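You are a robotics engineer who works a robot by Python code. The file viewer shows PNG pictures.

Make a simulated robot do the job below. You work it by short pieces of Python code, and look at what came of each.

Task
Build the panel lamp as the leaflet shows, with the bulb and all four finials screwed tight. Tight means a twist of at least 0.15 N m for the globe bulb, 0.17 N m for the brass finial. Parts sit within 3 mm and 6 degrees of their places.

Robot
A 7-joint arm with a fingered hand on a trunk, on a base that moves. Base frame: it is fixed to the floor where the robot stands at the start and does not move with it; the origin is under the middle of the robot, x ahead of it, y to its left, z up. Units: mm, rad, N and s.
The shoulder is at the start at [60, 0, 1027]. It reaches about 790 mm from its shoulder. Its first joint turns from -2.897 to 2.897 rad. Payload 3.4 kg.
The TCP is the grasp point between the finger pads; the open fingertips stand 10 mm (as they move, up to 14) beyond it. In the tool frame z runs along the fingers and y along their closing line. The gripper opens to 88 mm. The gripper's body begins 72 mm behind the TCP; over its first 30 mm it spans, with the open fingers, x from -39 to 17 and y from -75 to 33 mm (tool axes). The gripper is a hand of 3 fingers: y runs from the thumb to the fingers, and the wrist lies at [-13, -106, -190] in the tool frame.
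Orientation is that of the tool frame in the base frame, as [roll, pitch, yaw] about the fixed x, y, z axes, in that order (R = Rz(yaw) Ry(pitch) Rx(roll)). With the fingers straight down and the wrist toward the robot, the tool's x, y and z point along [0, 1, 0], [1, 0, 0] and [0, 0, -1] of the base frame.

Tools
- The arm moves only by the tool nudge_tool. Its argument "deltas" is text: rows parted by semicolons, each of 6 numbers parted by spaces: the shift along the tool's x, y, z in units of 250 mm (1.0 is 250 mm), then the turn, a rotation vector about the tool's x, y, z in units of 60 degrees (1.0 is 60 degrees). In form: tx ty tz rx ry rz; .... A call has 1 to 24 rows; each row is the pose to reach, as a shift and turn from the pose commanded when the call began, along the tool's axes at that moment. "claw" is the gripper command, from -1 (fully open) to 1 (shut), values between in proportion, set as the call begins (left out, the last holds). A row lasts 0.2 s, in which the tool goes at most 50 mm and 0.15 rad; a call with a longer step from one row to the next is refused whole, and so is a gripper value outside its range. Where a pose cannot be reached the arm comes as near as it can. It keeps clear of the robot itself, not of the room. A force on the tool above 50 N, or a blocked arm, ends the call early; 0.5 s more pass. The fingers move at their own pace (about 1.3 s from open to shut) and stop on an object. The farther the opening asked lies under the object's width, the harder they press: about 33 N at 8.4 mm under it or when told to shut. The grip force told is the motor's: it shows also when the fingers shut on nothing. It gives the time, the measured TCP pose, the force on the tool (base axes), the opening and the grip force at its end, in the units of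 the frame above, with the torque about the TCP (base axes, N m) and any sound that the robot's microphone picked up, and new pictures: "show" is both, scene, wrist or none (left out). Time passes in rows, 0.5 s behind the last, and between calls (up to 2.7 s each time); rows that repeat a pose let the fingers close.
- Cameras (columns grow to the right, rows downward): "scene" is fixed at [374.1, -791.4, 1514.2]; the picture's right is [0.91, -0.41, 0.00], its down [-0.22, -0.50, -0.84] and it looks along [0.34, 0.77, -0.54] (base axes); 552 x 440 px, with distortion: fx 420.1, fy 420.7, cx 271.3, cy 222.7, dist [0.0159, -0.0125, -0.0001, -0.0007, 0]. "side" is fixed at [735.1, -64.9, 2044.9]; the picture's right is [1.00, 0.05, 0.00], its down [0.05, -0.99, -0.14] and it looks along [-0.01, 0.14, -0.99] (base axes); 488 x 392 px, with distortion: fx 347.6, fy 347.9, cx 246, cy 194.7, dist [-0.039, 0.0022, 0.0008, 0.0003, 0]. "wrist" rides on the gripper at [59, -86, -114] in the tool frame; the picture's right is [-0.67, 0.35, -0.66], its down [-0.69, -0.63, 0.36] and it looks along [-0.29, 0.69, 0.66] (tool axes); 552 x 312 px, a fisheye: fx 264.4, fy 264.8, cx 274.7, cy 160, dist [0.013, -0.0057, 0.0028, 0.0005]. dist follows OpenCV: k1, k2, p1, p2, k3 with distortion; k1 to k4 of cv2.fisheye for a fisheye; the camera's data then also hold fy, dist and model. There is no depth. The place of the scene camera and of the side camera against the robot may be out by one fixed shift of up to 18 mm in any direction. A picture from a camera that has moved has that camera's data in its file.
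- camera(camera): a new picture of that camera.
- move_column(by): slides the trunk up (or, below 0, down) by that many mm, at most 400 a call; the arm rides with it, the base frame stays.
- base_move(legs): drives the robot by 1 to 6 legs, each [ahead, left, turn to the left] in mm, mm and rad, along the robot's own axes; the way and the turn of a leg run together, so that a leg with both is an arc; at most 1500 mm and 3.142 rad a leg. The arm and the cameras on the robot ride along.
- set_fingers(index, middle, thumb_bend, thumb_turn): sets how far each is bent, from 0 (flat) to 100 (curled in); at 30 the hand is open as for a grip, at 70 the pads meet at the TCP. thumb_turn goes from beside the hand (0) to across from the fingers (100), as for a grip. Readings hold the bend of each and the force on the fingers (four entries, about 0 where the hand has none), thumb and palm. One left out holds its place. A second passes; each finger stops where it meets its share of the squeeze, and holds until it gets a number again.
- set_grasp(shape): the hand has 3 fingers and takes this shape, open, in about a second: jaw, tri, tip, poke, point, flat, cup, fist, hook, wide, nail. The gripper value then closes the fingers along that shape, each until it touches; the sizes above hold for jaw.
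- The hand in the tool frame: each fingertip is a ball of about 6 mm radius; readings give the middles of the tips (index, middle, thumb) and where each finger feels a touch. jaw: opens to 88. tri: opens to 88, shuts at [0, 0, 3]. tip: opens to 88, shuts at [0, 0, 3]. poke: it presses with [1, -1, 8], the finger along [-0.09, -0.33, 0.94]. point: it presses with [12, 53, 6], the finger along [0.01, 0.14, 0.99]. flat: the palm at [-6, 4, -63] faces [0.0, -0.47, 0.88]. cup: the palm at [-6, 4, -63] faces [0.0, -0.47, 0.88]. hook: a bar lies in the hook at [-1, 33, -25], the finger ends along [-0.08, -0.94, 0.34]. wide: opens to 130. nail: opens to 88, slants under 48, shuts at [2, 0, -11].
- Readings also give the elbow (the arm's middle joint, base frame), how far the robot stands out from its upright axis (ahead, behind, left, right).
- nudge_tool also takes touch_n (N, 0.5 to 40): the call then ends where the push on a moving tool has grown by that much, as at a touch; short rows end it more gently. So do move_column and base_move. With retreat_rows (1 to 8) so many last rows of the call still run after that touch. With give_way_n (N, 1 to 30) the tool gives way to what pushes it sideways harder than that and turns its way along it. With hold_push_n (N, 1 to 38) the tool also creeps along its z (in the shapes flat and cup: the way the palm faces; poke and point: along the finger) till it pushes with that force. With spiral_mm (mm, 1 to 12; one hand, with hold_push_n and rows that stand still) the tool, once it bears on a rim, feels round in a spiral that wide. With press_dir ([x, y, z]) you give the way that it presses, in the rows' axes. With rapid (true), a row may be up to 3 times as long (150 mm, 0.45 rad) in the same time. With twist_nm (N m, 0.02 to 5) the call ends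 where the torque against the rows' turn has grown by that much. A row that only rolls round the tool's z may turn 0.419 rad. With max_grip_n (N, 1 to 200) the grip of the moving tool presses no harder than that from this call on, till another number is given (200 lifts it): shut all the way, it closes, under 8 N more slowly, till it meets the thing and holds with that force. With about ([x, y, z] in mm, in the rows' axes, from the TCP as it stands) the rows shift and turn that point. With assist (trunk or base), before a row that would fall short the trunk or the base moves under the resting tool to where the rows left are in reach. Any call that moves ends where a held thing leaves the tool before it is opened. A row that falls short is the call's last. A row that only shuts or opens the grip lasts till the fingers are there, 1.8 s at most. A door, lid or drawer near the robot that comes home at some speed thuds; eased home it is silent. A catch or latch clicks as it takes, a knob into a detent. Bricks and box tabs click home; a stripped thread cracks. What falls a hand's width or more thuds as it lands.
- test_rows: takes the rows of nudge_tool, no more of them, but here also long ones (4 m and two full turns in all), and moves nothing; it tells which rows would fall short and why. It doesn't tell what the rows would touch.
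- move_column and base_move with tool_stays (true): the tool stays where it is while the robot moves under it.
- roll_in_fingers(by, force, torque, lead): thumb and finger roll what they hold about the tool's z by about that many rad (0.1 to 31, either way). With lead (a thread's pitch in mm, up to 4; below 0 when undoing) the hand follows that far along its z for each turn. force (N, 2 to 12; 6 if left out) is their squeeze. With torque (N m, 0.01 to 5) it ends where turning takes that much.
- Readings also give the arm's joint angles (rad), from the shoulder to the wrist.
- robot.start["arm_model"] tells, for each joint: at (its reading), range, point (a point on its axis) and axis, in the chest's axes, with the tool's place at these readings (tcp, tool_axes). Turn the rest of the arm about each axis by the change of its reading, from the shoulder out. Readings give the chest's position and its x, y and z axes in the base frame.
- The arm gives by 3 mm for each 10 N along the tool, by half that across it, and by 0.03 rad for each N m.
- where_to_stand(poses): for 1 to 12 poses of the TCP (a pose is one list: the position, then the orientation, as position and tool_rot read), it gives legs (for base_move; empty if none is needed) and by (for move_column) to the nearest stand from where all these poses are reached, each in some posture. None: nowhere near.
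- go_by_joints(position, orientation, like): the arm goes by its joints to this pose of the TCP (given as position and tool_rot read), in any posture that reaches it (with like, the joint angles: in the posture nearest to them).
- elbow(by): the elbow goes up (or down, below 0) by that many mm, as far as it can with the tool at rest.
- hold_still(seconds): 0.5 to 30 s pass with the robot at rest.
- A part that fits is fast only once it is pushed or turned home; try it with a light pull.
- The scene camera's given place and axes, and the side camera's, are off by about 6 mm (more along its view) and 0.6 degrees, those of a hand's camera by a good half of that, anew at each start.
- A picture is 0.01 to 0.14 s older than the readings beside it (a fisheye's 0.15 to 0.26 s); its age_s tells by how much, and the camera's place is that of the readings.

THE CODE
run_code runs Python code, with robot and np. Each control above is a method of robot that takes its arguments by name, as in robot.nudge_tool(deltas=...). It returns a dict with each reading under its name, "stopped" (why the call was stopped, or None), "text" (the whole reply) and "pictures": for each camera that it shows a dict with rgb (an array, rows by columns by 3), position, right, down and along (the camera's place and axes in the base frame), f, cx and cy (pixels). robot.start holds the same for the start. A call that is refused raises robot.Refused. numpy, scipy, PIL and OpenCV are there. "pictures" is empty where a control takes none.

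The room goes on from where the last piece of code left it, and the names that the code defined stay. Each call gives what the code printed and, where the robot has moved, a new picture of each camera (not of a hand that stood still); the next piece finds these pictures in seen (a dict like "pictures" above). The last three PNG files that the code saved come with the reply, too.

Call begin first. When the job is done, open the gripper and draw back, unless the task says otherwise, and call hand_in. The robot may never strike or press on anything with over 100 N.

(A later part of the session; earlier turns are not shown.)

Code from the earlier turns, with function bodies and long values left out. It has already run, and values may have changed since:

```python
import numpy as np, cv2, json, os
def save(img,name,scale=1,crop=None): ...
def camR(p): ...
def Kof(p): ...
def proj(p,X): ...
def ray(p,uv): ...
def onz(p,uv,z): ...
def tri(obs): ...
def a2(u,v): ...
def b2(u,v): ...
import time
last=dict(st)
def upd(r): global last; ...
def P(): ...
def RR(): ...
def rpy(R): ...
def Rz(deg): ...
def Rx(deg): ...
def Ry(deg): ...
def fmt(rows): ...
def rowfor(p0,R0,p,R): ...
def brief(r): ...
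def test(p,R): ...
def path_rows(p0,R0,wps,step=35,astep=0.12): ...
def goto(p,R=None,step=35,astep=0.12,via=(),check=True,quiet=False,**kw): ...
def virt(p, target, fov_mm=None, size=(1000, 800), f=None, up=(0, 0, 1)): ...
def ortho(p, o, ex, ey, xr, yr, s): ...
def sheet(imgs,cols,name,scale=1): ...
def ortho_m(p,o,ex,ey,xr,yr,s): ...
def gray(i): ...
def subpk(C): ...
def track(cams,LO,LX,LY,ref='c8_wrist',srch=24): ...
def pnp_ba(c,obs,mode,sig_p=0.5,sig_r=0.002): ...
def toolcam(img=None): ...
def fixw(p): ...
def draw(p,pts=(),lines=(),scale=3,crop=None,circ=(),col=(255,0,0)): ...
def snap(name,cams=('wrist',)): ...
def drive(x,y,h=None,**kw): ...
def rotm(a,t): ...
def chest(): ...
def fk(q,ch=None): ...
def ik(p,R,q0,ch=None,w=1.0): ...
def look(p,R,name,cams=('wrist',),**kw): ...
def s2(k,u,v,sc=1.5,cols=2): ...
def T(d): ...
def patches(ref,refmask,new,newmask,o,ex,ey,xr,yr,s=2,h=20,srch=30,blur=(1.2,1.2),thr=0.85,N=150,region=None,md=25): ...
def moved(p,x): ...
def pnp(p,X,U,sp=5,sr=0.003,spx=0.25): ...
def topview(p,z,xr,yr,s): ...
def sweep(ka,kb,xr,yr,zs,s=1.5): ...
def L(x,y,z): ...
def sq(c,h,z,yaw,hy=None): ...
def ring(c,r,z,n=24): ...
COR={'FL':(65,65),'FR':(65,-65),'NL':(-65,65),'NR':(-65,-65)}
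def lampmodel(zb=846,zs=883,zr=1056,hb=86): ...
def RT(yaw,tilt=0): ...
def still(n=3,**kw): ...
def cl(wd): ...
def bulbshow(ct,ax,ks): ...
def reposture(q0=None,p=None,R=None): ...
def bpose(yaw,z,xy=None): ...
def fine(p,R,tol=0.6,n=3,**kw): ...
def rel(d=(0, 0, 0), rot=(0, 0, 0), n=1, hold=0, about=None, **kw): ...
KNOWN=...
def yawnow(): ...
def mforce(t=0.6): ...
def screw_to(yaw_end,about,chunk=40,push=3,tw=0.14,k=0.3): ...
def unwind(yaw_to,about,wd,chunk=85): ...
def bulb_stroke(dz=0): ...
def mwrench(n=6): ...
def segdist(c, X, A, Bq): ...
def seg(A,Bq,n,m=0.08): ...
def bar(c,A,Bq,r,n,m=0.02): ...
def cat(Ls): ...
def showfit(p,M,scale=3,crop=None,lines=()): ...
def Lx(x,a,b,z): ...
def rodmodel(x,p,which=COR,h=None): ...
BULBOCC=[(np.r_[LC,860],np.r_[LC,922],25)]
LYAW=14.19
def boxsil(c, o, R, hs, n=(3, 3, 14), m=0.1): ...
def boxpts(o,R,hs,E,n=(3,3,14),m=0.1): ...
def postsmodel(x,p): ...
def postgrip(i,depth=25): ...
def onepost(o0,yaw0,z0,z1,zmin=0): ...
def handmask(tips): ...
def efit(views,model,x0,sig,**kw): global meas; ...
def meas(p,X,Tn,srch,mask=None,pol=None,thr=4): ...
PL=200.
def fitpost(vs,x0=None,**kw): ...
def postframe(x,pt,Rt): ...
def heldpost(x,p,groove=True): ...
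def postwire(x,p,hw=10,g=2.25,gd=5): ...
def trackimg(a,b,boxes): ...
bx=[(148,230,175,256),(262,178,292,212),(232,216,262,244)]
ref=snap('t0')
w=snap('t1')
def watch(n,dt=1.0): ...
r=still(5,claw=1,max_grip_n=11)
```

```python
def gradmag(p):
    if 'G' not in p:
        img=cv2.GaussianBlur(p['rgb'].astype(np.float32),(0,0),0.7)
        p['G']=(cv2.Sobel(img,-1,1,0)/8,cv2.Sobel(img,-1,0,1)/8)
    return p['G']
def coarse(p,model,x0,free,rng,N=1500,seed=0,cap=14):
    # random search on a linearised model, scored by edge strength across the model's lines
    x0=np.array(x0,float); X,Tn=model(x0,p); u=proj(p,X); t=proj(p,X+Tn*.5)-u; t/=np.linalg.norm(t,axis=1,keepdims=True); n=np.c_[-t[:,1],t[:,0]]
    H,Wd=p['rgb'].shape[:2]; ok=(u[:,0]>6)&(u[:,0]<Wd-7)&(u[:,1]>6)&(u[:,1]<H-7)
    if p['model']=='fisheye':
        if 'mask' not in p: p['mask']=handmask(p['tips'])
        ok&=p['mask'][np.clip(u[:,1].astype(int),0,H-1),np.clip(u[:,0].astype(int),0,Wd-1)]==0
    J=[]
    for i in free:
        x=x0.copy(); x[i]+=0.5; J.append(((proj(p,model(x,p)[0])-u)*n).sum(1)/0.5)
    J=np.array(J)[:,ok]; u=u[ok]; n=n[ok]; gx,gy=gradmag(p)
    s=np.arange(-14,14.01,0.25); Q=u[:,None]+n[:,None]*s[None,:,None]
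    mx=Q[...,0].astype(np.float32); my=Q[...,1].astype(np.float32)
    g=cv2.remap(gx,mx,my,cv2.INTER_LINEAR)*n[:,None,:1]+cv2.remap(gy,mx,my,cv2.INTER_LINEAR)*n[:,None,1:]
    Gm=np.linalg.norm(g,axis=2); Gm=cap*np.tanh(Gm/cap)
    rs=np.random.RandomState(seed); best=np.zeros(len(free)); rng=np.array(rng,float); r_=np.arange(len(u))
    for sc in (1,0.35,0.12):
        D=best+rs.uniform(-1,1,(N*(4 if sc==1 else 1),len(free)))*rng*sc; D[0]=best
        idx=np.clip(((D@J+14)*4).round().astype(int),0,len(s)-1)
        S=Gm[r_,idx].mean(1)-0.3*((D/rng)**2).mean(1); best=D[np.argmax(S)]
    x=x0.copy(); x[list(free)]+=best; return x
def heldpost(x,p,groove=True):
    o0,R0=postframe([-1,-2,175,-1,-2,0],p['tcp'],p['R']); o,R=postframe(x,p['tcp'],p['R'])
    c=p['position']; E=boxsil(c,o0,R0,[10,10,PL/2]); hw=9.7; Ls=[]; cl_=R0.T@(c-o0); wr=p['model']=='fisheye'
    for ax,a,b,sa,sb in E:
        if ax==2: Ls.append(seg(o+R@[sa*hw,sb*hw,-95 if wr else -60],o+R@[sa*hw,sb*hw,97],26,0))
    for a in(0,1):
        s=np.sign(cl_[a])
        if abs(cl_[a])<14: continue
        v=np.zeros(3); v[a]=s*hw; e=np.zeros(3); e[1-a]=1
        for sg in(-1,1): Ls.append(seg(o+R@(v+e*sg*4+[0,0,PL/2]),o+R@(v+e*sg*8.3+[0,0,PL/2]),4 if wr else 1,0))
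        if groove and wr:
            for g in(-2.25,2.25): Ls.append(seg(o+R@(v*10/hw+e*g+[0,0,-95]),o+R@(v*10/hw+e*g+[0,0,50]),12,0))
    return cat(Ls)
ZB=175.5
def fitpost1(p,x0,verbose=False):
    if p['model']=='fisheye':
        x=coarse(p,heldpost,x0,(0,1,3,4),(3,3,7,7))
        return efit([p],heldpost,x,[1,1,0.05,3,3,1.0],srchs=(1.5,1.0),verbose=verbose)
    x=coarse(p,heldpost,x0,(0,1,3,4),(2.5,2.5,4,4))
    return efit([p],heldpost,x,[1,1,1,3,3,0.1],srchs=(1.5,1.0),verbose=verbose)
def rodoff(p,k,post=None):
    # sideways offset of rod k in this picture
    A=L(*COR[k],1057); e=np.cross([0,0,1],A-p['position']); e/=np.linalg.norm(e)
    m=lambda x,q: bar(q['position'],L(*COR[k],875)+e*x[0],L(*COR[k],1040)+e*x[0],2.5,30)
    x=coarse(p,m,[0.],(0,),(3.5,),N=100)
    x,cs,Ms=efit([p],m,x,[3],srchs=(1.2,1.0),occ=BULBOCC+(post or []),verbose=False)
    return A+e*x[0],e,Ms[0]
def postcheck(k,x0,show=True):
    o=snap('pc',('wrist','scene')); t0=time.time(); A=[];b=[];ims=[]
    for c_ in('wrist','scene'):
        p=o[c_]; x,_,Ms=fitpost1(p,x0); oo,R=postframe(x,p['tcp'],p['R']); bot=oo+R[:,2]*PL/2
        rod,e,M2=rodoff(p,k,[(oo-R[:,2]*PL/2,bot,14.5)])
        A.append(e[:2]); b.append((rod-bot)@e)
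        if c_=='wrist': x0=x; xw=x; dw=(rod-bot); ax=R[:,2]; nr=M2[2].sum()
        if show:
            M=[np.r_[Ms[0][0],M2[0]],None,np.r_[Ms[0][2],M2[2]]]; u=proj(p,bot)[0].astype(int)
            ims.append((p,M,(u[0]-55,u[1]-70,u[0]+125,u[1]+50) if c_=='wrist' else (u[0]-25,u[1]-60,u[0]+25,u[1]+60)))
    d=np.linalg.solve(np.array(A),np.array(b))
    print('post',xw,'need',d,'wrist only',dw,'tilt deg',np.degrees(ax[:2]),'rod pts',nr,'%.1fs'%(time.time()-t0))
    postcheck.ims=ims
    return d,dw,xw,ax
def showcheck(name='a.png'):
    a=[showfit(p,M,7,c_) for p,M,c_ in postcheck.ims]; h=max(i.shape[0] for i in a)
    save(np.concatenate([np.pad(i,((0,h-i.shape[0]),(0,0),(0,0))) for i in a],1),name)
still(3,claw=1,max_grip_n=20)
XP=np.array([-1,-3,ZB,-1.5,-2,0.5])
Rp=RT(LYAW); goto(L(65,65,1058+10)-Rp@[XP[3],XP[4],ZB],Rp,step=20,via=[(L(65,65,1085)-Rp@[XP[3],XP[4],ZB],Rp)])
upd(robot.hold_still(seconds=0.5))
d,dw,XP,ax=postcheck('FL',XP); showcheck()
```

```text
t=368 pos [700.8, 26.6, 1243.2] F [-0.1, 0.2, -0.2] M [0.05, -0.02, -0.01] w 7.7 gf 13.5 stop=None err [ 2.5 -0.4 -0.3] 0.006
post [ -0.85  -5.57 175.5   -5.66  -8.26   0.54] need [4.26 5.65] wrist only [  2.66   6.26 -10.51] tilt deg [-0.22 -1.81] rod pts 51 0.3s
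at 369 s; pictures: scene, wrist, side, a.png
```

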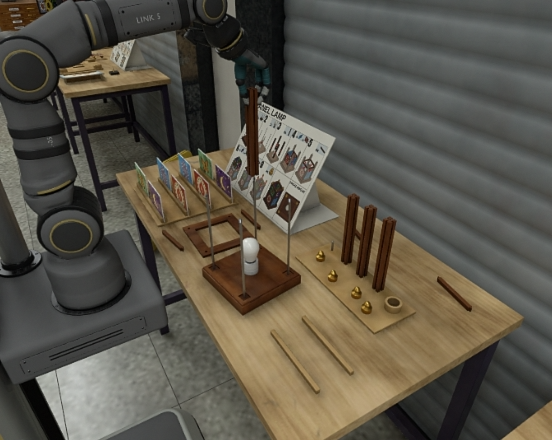

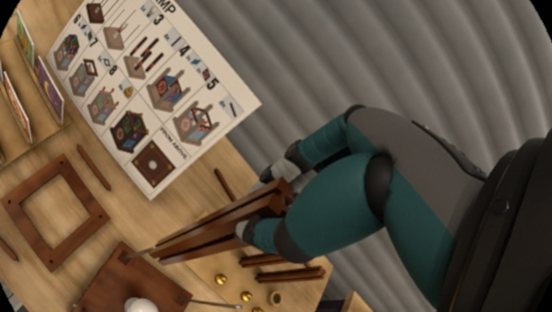

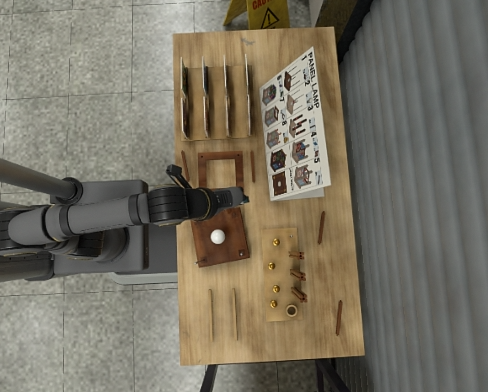

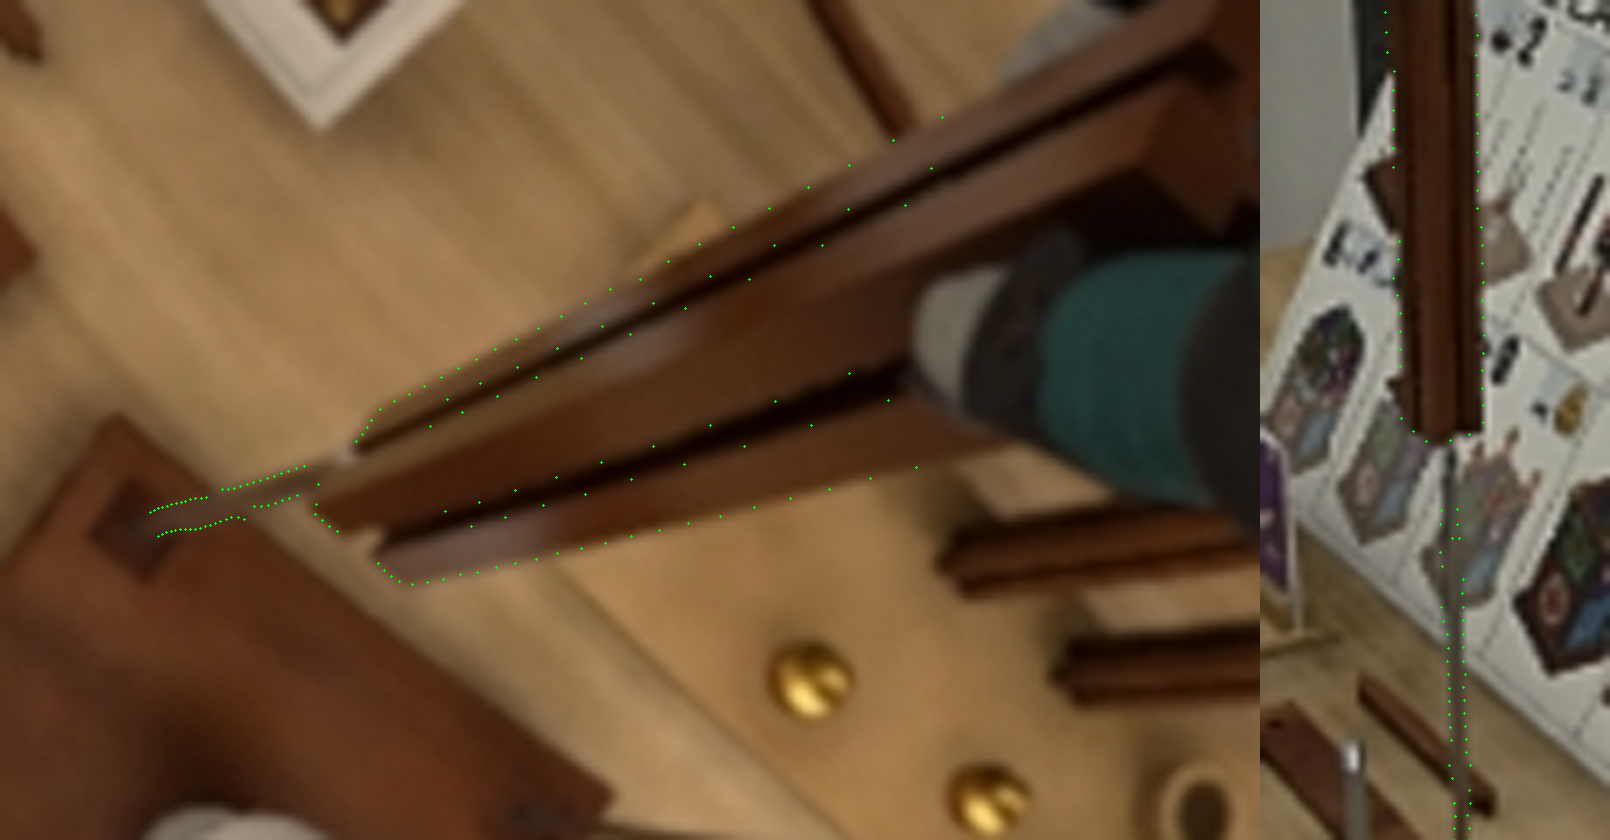

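```python
def align_post(k,XP,n=6,gap=5,tol=0.6):
    for i in range(n):
        d,dw,XP,ax=postcheck(k,XP)
        tilt=np.degrees(np.cross(ax,[0,0,-1]))
        dz=dw[2]+gap+1
        if np.linalg.norm(d-dw[:2])>4: print('views disagree'); return False,XP
        if np.linalg.norm(d)<tol and np.linalg.norm(tilt)<0.9 and abs(dz)<2.5: return True,XP
        rel([d[0],d[1],dz if abs(dz)>1.5 else 0],rot=tilt if np.linalg.norm(tilt)>0.6 else [0,0,0],n=2,hold=1,about=[XP[3],XP[4],XP[2]])
    return False,XP
ok,XP=align_post('FL',XP)
if ok:
    r=rel([0,0,-22],n=8,touch_n=2)
    print('bottom z',(P()+RR()@[XP[3],XP[4],XP[2]]))
showcheck()
```

```text
post [ -0.8   -5.67 175.5   -5.65  -8.27   0.6 ] need [4.24 5.62] wrist only [  2.66   6.22 -10.51] tilt deg [-0.18 -1.81] rod pts 50 0.3s
t=370 pos [702.7, 27.0, 1238.3] F [0.1, 0.4, -0.8] M [-0.03, 0.02, 0.04] w 7.7 gf 14.1 stop=None  
post [ -0.78  -5.63 175.5   -5.97  -8.59   0.33] need [-0.22  0.56] wrist only [-0.47  0.65 -5.11] tilt deg [0.03 0.08] rod pts 45 0.3s
t=371 pos [701.8, 27.4, 1237.9] F [0.5, 0.0, -0.1] M [-0.02, 0.01, 0.02] w 7.7 gf 14.2 stop=None  
post [ -0.67  -5.79 175.5   -5.96  -8.49   0.51] need [-0.26 -0.56] wrist only [ 0.03 -0.66 -5.69] tilt deg [0.12 0.04] rod pts 44 0.3s
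t=371 pos [703.4, 25.9, 1239.4] F [0.0, 0.3, 0.0] M [-0.04, -0.03, 0.01] w 7.7 gf 14.0 stop=None  
post [ -0.63  -5.86 175.49  -5.98  -8.48   0.55] need [-0.06 -0.48] wrist only [-1.36 -0.05 -5.43] tilt deg [0.15 0.04] rod pts 45 0.2s
t=373 pos [703.0, 27.4, 1232.0] F [-0.1, 0.1, 1.0] M [-0.02, -0.01, 0.02] w 8.0 gf 16.2 stop=stopped in row 5: the force on the tool changed by as much as was asked; the commanded pose now lies on the row's line, as far along as the tool got  ["stopped in row 5: the force on the tool changed by as much as was asked; the commanded pose now lies on the row's line, as far along as the tool got"]
bottom z [ 697.91   25.53 1056.28]
at 373 s; pictures: scene, wrist, side, a.png
```

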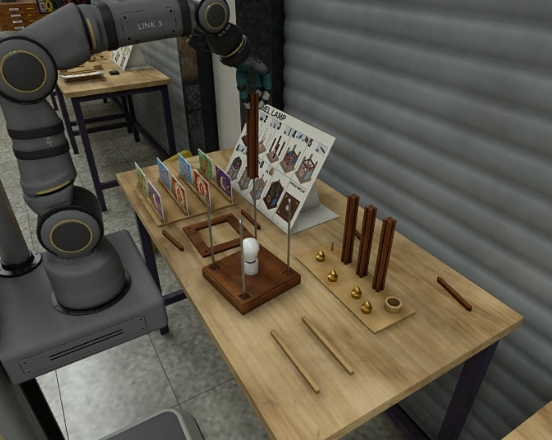

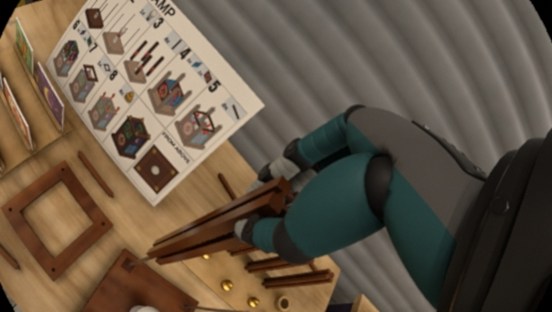

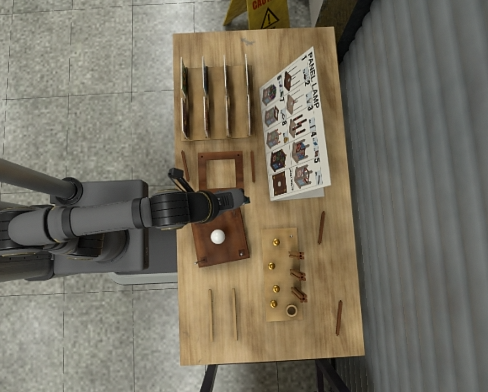

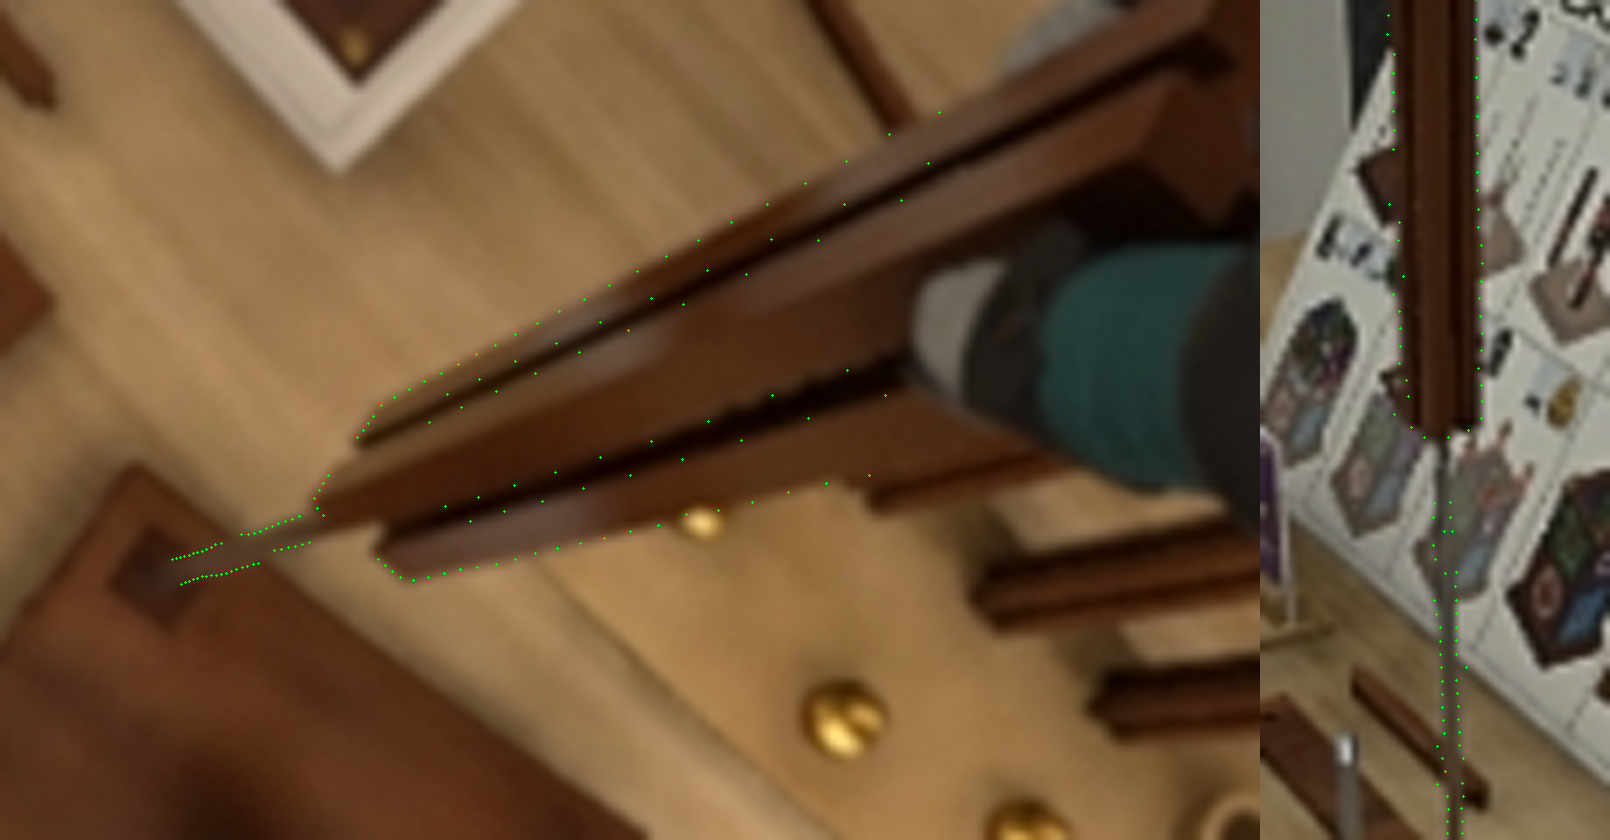

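```python
d,dw,XP,ax=postcheck('FL',XP)
def rowsrel(ds,**kw):
    R0=RR(); rows=[list(R0.T@np.array(d,float)/250)+[0,0,0] for d in ds]
    if 'press' in kw: kw['press_dir']=[float(a) for a in R0.T@np.array(kw.pop('press'),float)]
    r=upd(robot.nudge_tool(deltas=fmt(rows),**kw))
    extra=[l for l in r['text'].split('\n') if l.split(':')[0] not in KNOWN and not l.startswith('at ')]
    print(brief(r),r.get('mean force',''),extra if extra else ''); return r
r=rowsrel([[d[0],d[1],0]]*5,hold_push_n=1.5,press=[0,0,-1])
d,dw,XP,ax=postcheck('FL',XP); showcheck()
```

```text
post [  0.03  -5.65 175.49  -2.89  -9.65   0.87] need [ 2.93 -3.11] wrist only [ 0.95 -2.42  0.65] tilt deg [-0.44  0.66] rod pts 40 0.2s
t=374 pos [703.8, 24.1, 1233.3] F [-0.4, 0.2, 0.9] M [-0.01, 0.03, 0.03] w 8.1 gf 14.3 stop=None [-0.1, 0.04, 0.72] 
post [ -0.38  -5.27 175.49   0.89 -10.6    1.92] need [ 2.72 -2.87] wrist only [ 1.2  -2.39  0.21] tilt deg [-1.26  1.93] rod pts 39 0.3s
at 374 s; pictures: scene, wrist, side, a.png
```

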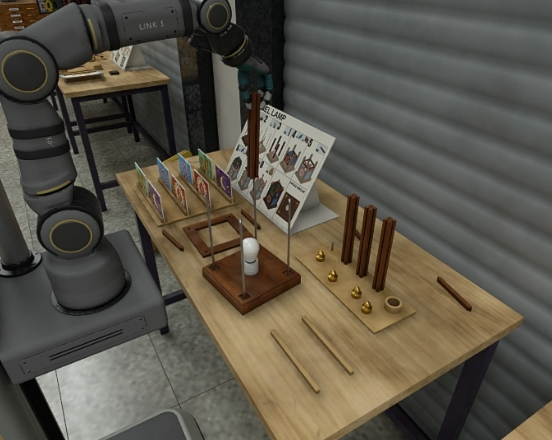

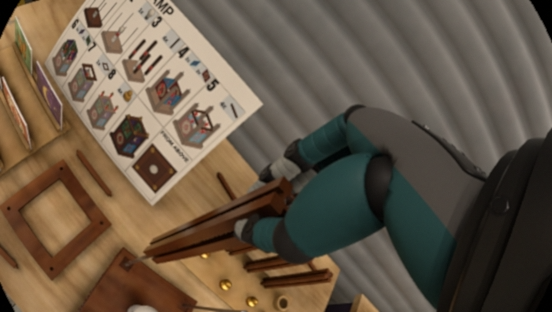

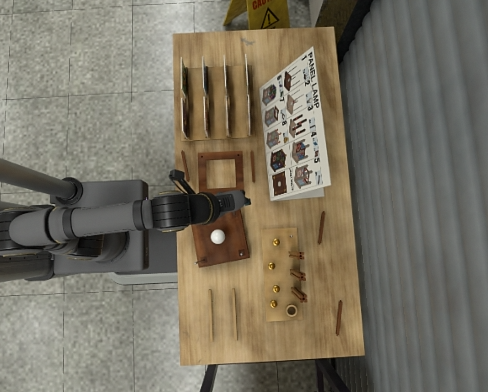

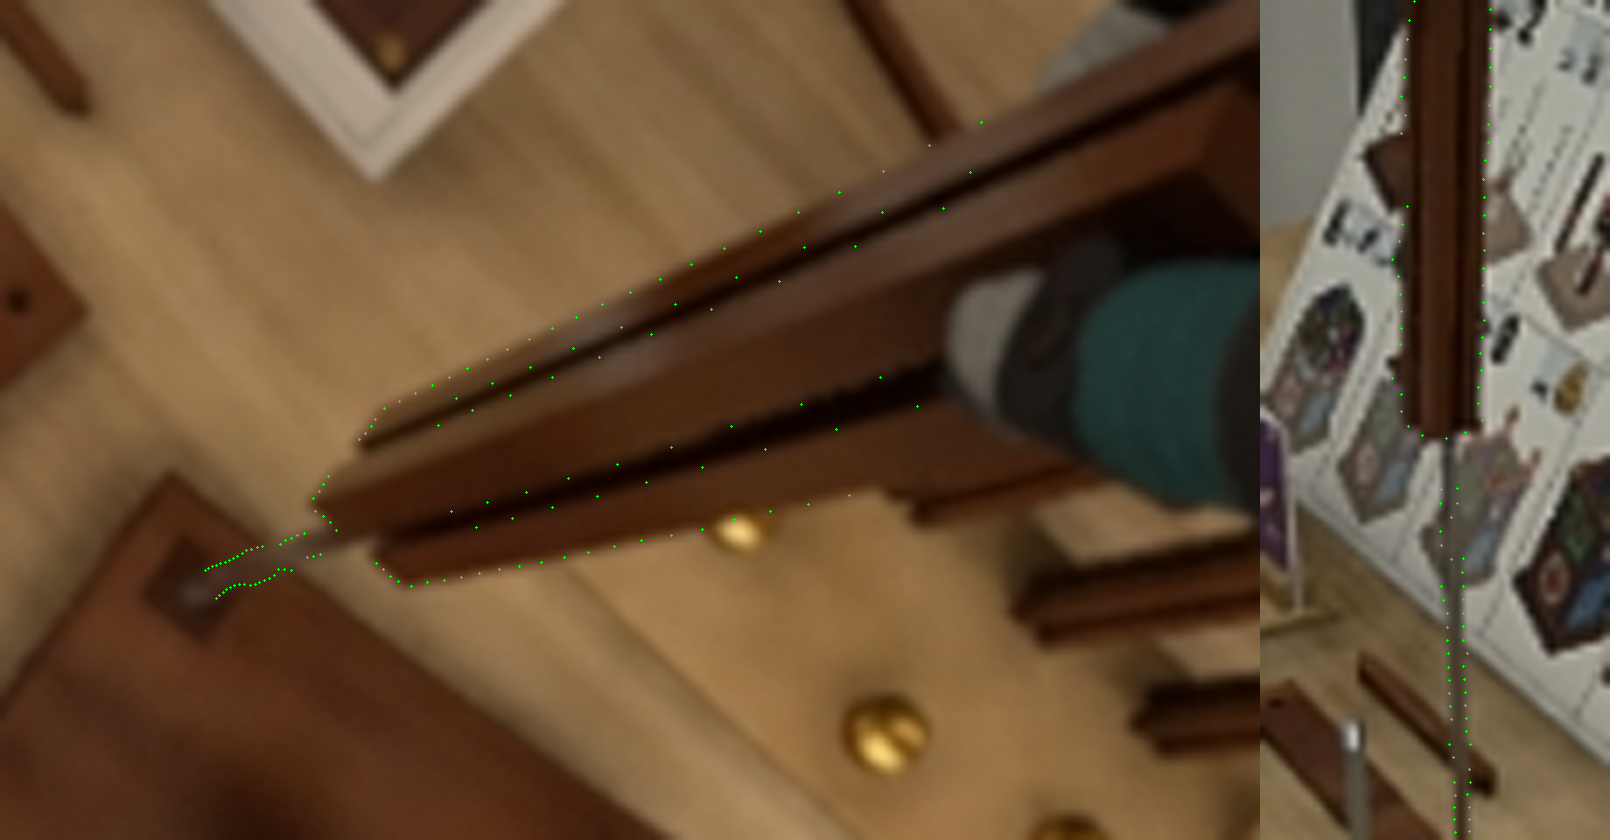

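```python
def botz(XP): return (P()+RR()@[XP[3],XP[4],XP[2]])[2]
def thread(k,XP,tries=5):
    for t in range(tries):
        ok,XP=align_post(k,XP,gap=2.5,tol=0.7)
        if not ok: continue
        r=rel([0,0,-18],n=5,touch_n=2); print('bottom z %.1f'%botz(XP))
        if botz(XP)<1051: return True,XP
        d,dw,XP,ax=postcheck(k,XP)
        rel([0,0,5],n=1,hold=1)
    return False,XP
rel([0,0,5],n=1,hold=1)
ok,XP=thread('FL',XP,3); print(ok); showcheck()
```

```text
t=374 pos [704.7, 24.1, 1235.6] F [-0.4, 0.1, -0.7] M [-0.01, 0.01, 0.01] w 8.1 gf 14.2 stop=None  
post [ -0.32  -5.33 175.49  -3.31  -9.74   1.9 ] need [-0.06  0.55] wrist only [-1.36  0.97 -2.8 ] tilt deg [-0.59  0.59] rod pts 47 0.2s
t=376 pos [704.9, 23.8, 1219.0] F [-0.1, -0.9, 0.4] M [-0.01, 0.02, 0.01] w 8.1 gf 13.6 stop=None  
bottom z 1043.3
True
at 376 s; pictures: scene, wrist, side, a.png
```

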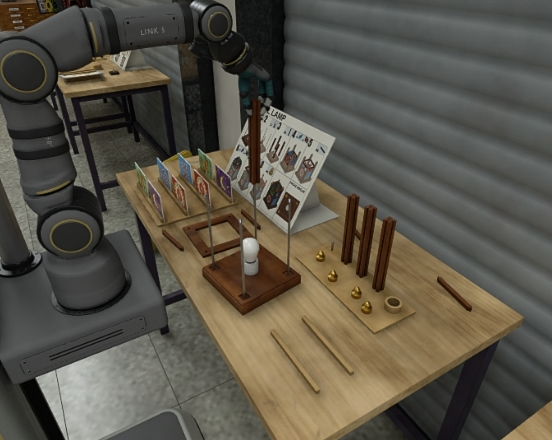

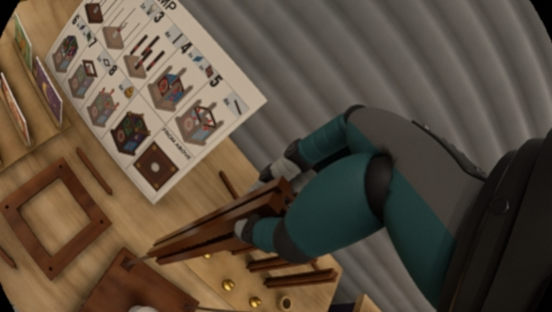

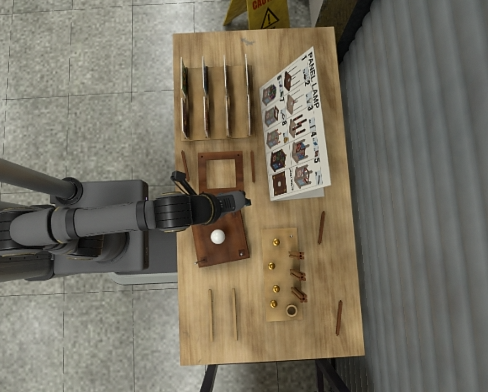

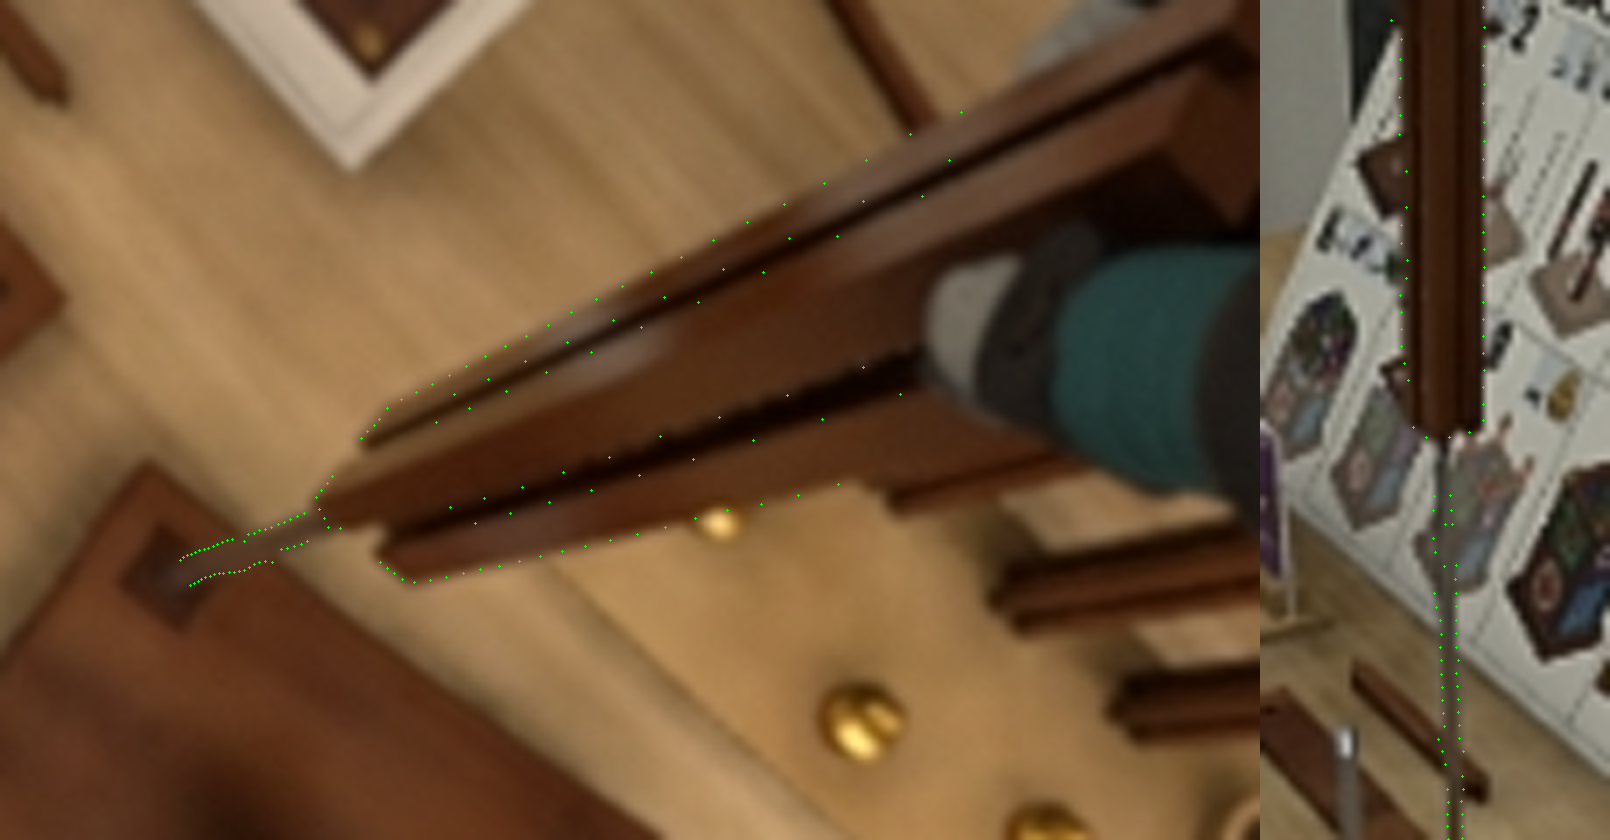

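```python
def slide_post(k,XP,zto=862):
    w=snap('sp'); XP,_,_=fitpost1(w,XP); oo,R=postframe(XP,w['tcp'],w['R'])
    ax=R[:,2]; d=ax*XP[2]; print('axis',np.degrees(ax[:2]))
    rel([d[0],d[1],-10],n=3,touch_n=4)
    while botz(XP)>zto+2:
        F=np.array(last.get('mean force',[0,0,0])); s=np.clip(0.3*F,-1,1)
        dz=min(45,botz(XP)-zto)
        r=rel([s[0],s[1],-dz],n=int(np.ceil(dz/5)),hold=3,touch_n=4)
        if r['stopped']: break
    w=snap('sp'); XP,_,Ms=fitpost1(w,XP); oo,R=postframe(XP,w['tcp'],w['R'])
    yw=np.degrees(np.arctan2(-R[0,0],R[1,0])); print('post',XP,'yaw',yw,'bottom',oo+R[:,2]*100,'rod',L(*COR[k],0))
    return XP,yw,w
XP,yw,w=slide_post('FL',XP)
save(draw(w,lines=postwire(XP,w)+[sq(L(65,65,0),10.7,852,LYAW)],scale=8,crop=(125,165,310,280)),'a.png')
save(draw(w,scale=8,crop=(125,165,310,280)),'b.png')
```

```text
axis [-0.56  0.67]
t=377 pos [703.9, 25.7, 1208.6] F [-0.1, -0.1, -0.2] M [-0.01, -0.01, 0.01] w 8.1 gf 13.4 stop=None  
t=380 pos [703.4, 24.8, 1164.2] F [0.2, 1.0, -0.3] M [0.01, 0.02, -0.03] w 8.1 gf 13.9 stop=None [0.15, 0.26, -0.47] 
t=382 pos [703.5, 25.1, 1118.3] F [-0.9, -0.2, 0.4] M [0.0, 0.02, 0.0] w 8.5 gf 14.1 stop=None [-1.32, -0.26, 0.49] 
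t=384 pos [701.7, 25.8, 1085.9] F [0.1, 2.7, -1.1] M [-0.01, -0.01, 0.0] w 6.8 gf 20.4 stop=stopped in row 9: the force on the tool changed by as much as was asked; the commanded pose now lies on the row's line, as far along as the tool got  ["stopped in row 9: the force on the tool changed by as much as was asked; the commanded pose now lies on the row's line, as far along as the tool got"]
post [ -1.09  -4.89 175.49  -5.08  -7.79   4.79] yaw 9.759858593709156 bottom [696.89  24.98 909.91] rod [696.68  25.05   0.  ]
at 384 s; pictures: scene, wrist, side, a.png, b.png
```

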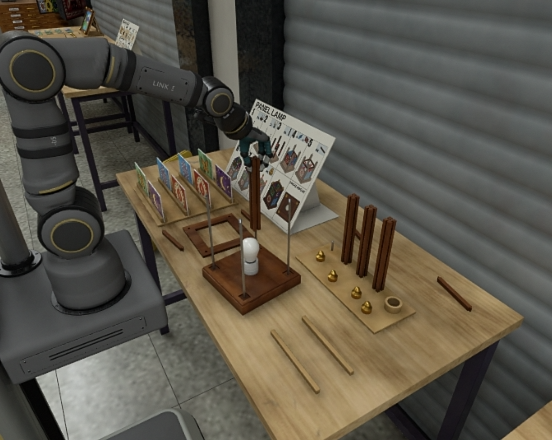

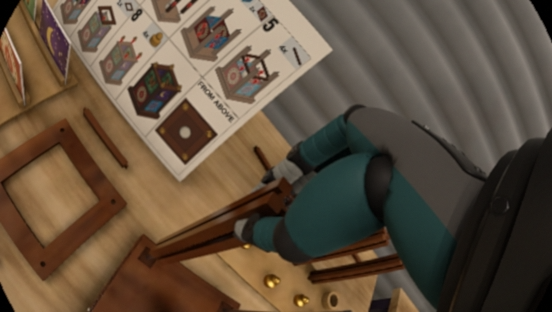

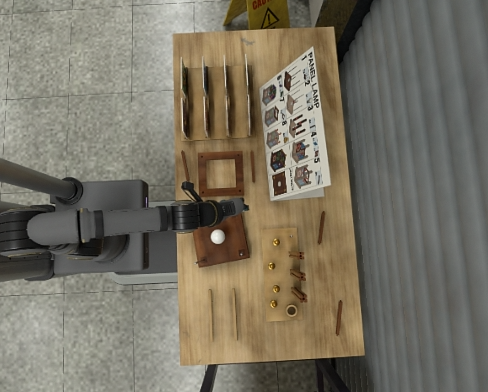

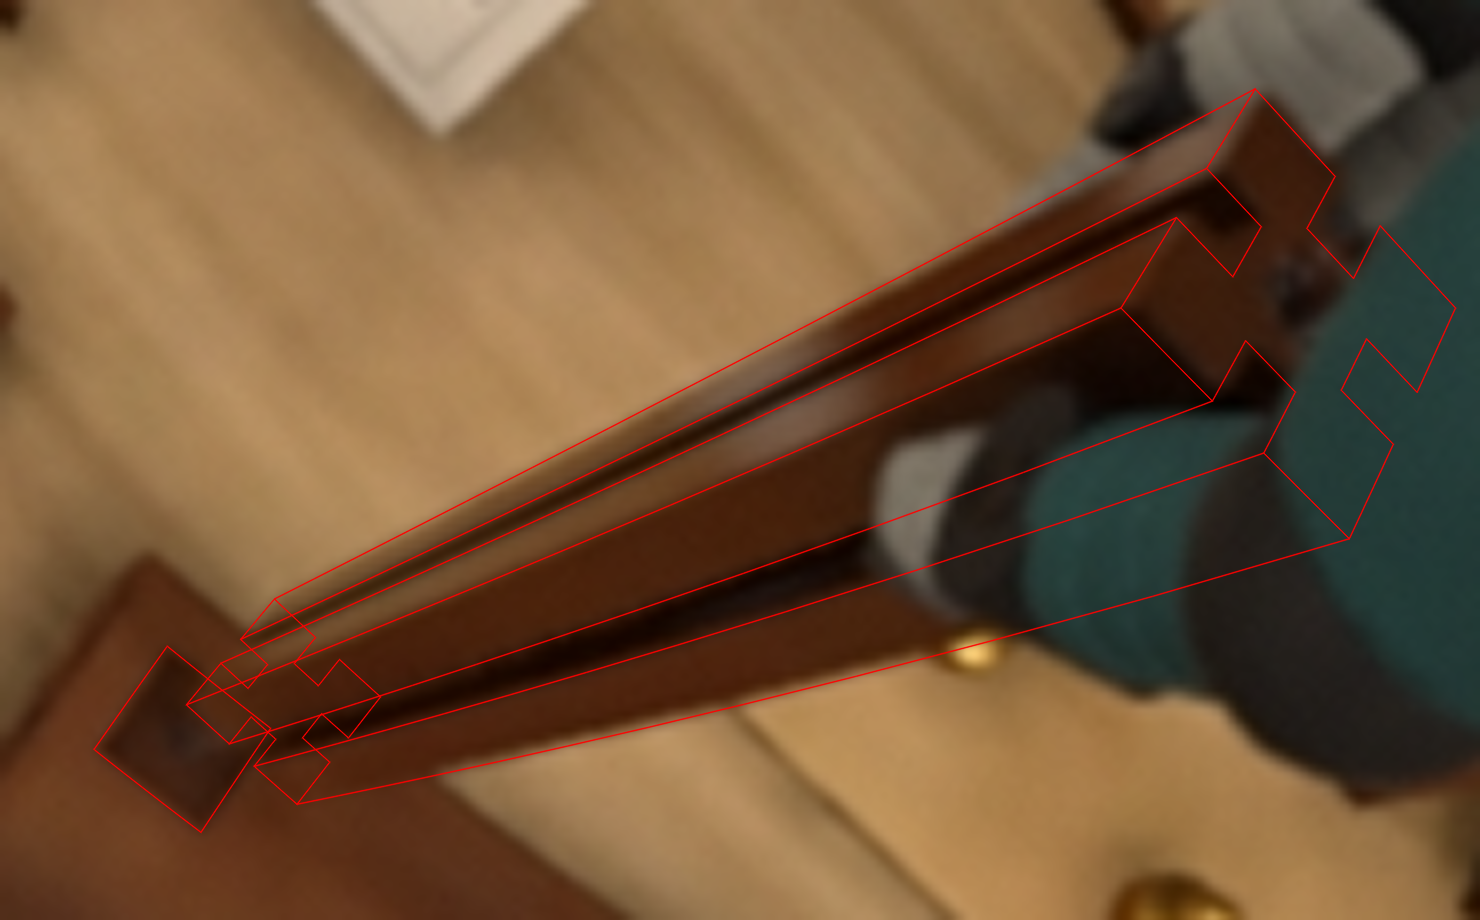

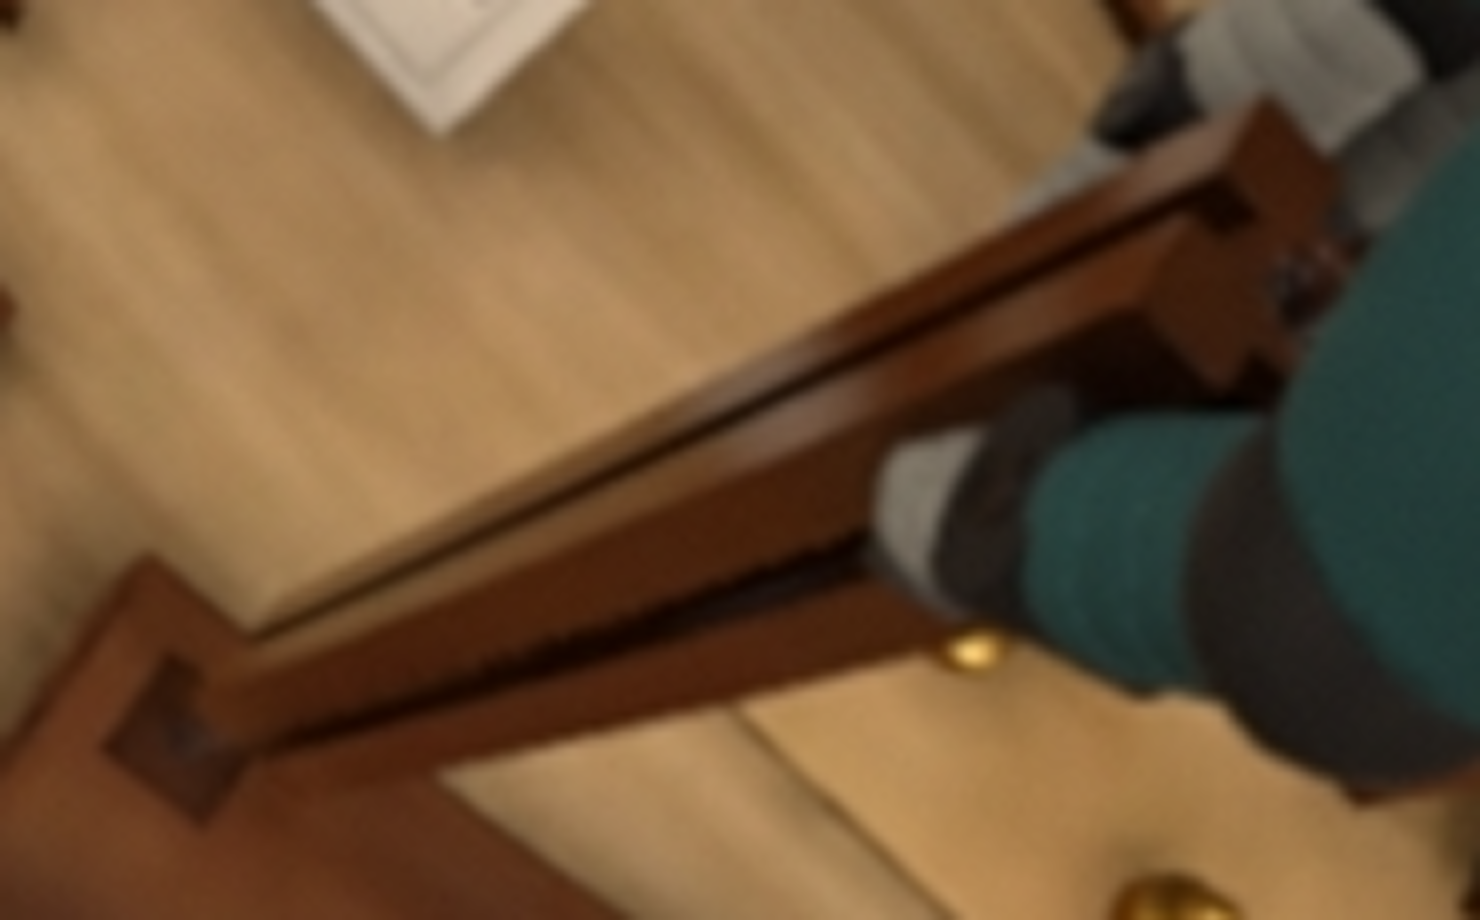

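```python
still(3,claw=1,max_grip_n=9)
def postyaw(XP):
    w=snap('sp'); XP,_,Ms=fitpost1(w,XP); XP,_,Ms=fitpost1(w,XP); oo,R=postframe(XP,w['tcp'],w['R'])
    yw=np.degrees(np.arctan2(-R[0,0],R[1,0])); print('post',XP,'yaw %.1f'%yw,'bottom',oo+R[:,2]*100); return XP,yw,w
XP,yw,w=postyaw(XP)
rel([0,0,-25],rot=[0,0,np.clip(LYAW-yw,-4,4)],n=6,hold=3,about=[XP[0],XP[1],0],touch_n=5)
XP,yw,w=postyaw(XP)
rel([0,0,-(botz(XP)-860)],rot=[0,0,np.clip(LYAW-yw,-3,3)],n=6,hold=3,about=[XP[0],XP[1],0],touch_n=5)
XP,yw,w=postyaw(XP)
r=rel([0,0,-22],n=10,hold=2,touch_n=4); print(botz(XP))
XP,yw,w=postyaw(XP)
save(draw(w,scale=8,crop=(125,165,310,280)),'b.png')
p=snap('sp',('scene',)); save(virt(p,L(65,65,860),90,(700,700))['rgb'],'a.png')
```

```text
post [ -0.79  -5.84 175.49  -5.06  -8.57  -1.99] yaw 16.5 bottom [696.67  24.87 910.46]
t=388 pos [701.8, 25.8, 1063.1] F [-0.2, 2.4, 0.3] M [-0.01, 0.0, 0.02] w 8.4 gf 9.4 stop=None [-1.61, 2.22, 1.52] 
post [ -0.38  -6.24 175.49  -4.78  -9.29  -1.52] yaw 13.6 bottom [695.86  25.21 887.  ]
t=390 pos [701.7, 26.2, 1036.2] F [-0.1, 2.2, 0.2] M [0.0, 0.02, -0.04] w 8.5 gf 8.9 stop=None [-0.28, 2.47, 0.63] 
post [ -0.95  -4.94 175.49  -4.24 -10.81  -1.22] yaw 13.8 bottom [693.97  26.01 859.77]
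t=392 pos [702.9, 25.7, 1020.6] F [-0.4, 3.0, 1.1] M [0.02, 0.04, 0.0] w 9.0 gf 9.4 stop=stopped in row 10: the force on the tool changed by as much as was asked; the commanded pose now lies on the row's line, as far along as the tool got  ["stopped in row 10: the force on the tool changed by as much as was asked; the commanded pose now lies on the row's line, as far along as the tool got"]
844.9109571099854
post [ -0.17  -6.33 175.49  -5.49  -8.27  -1.69] yaw 14.2 bottom [697.52  24.3  844.22]
at 392 s; pictures: scene, wrist, side, b.png, a.png
```

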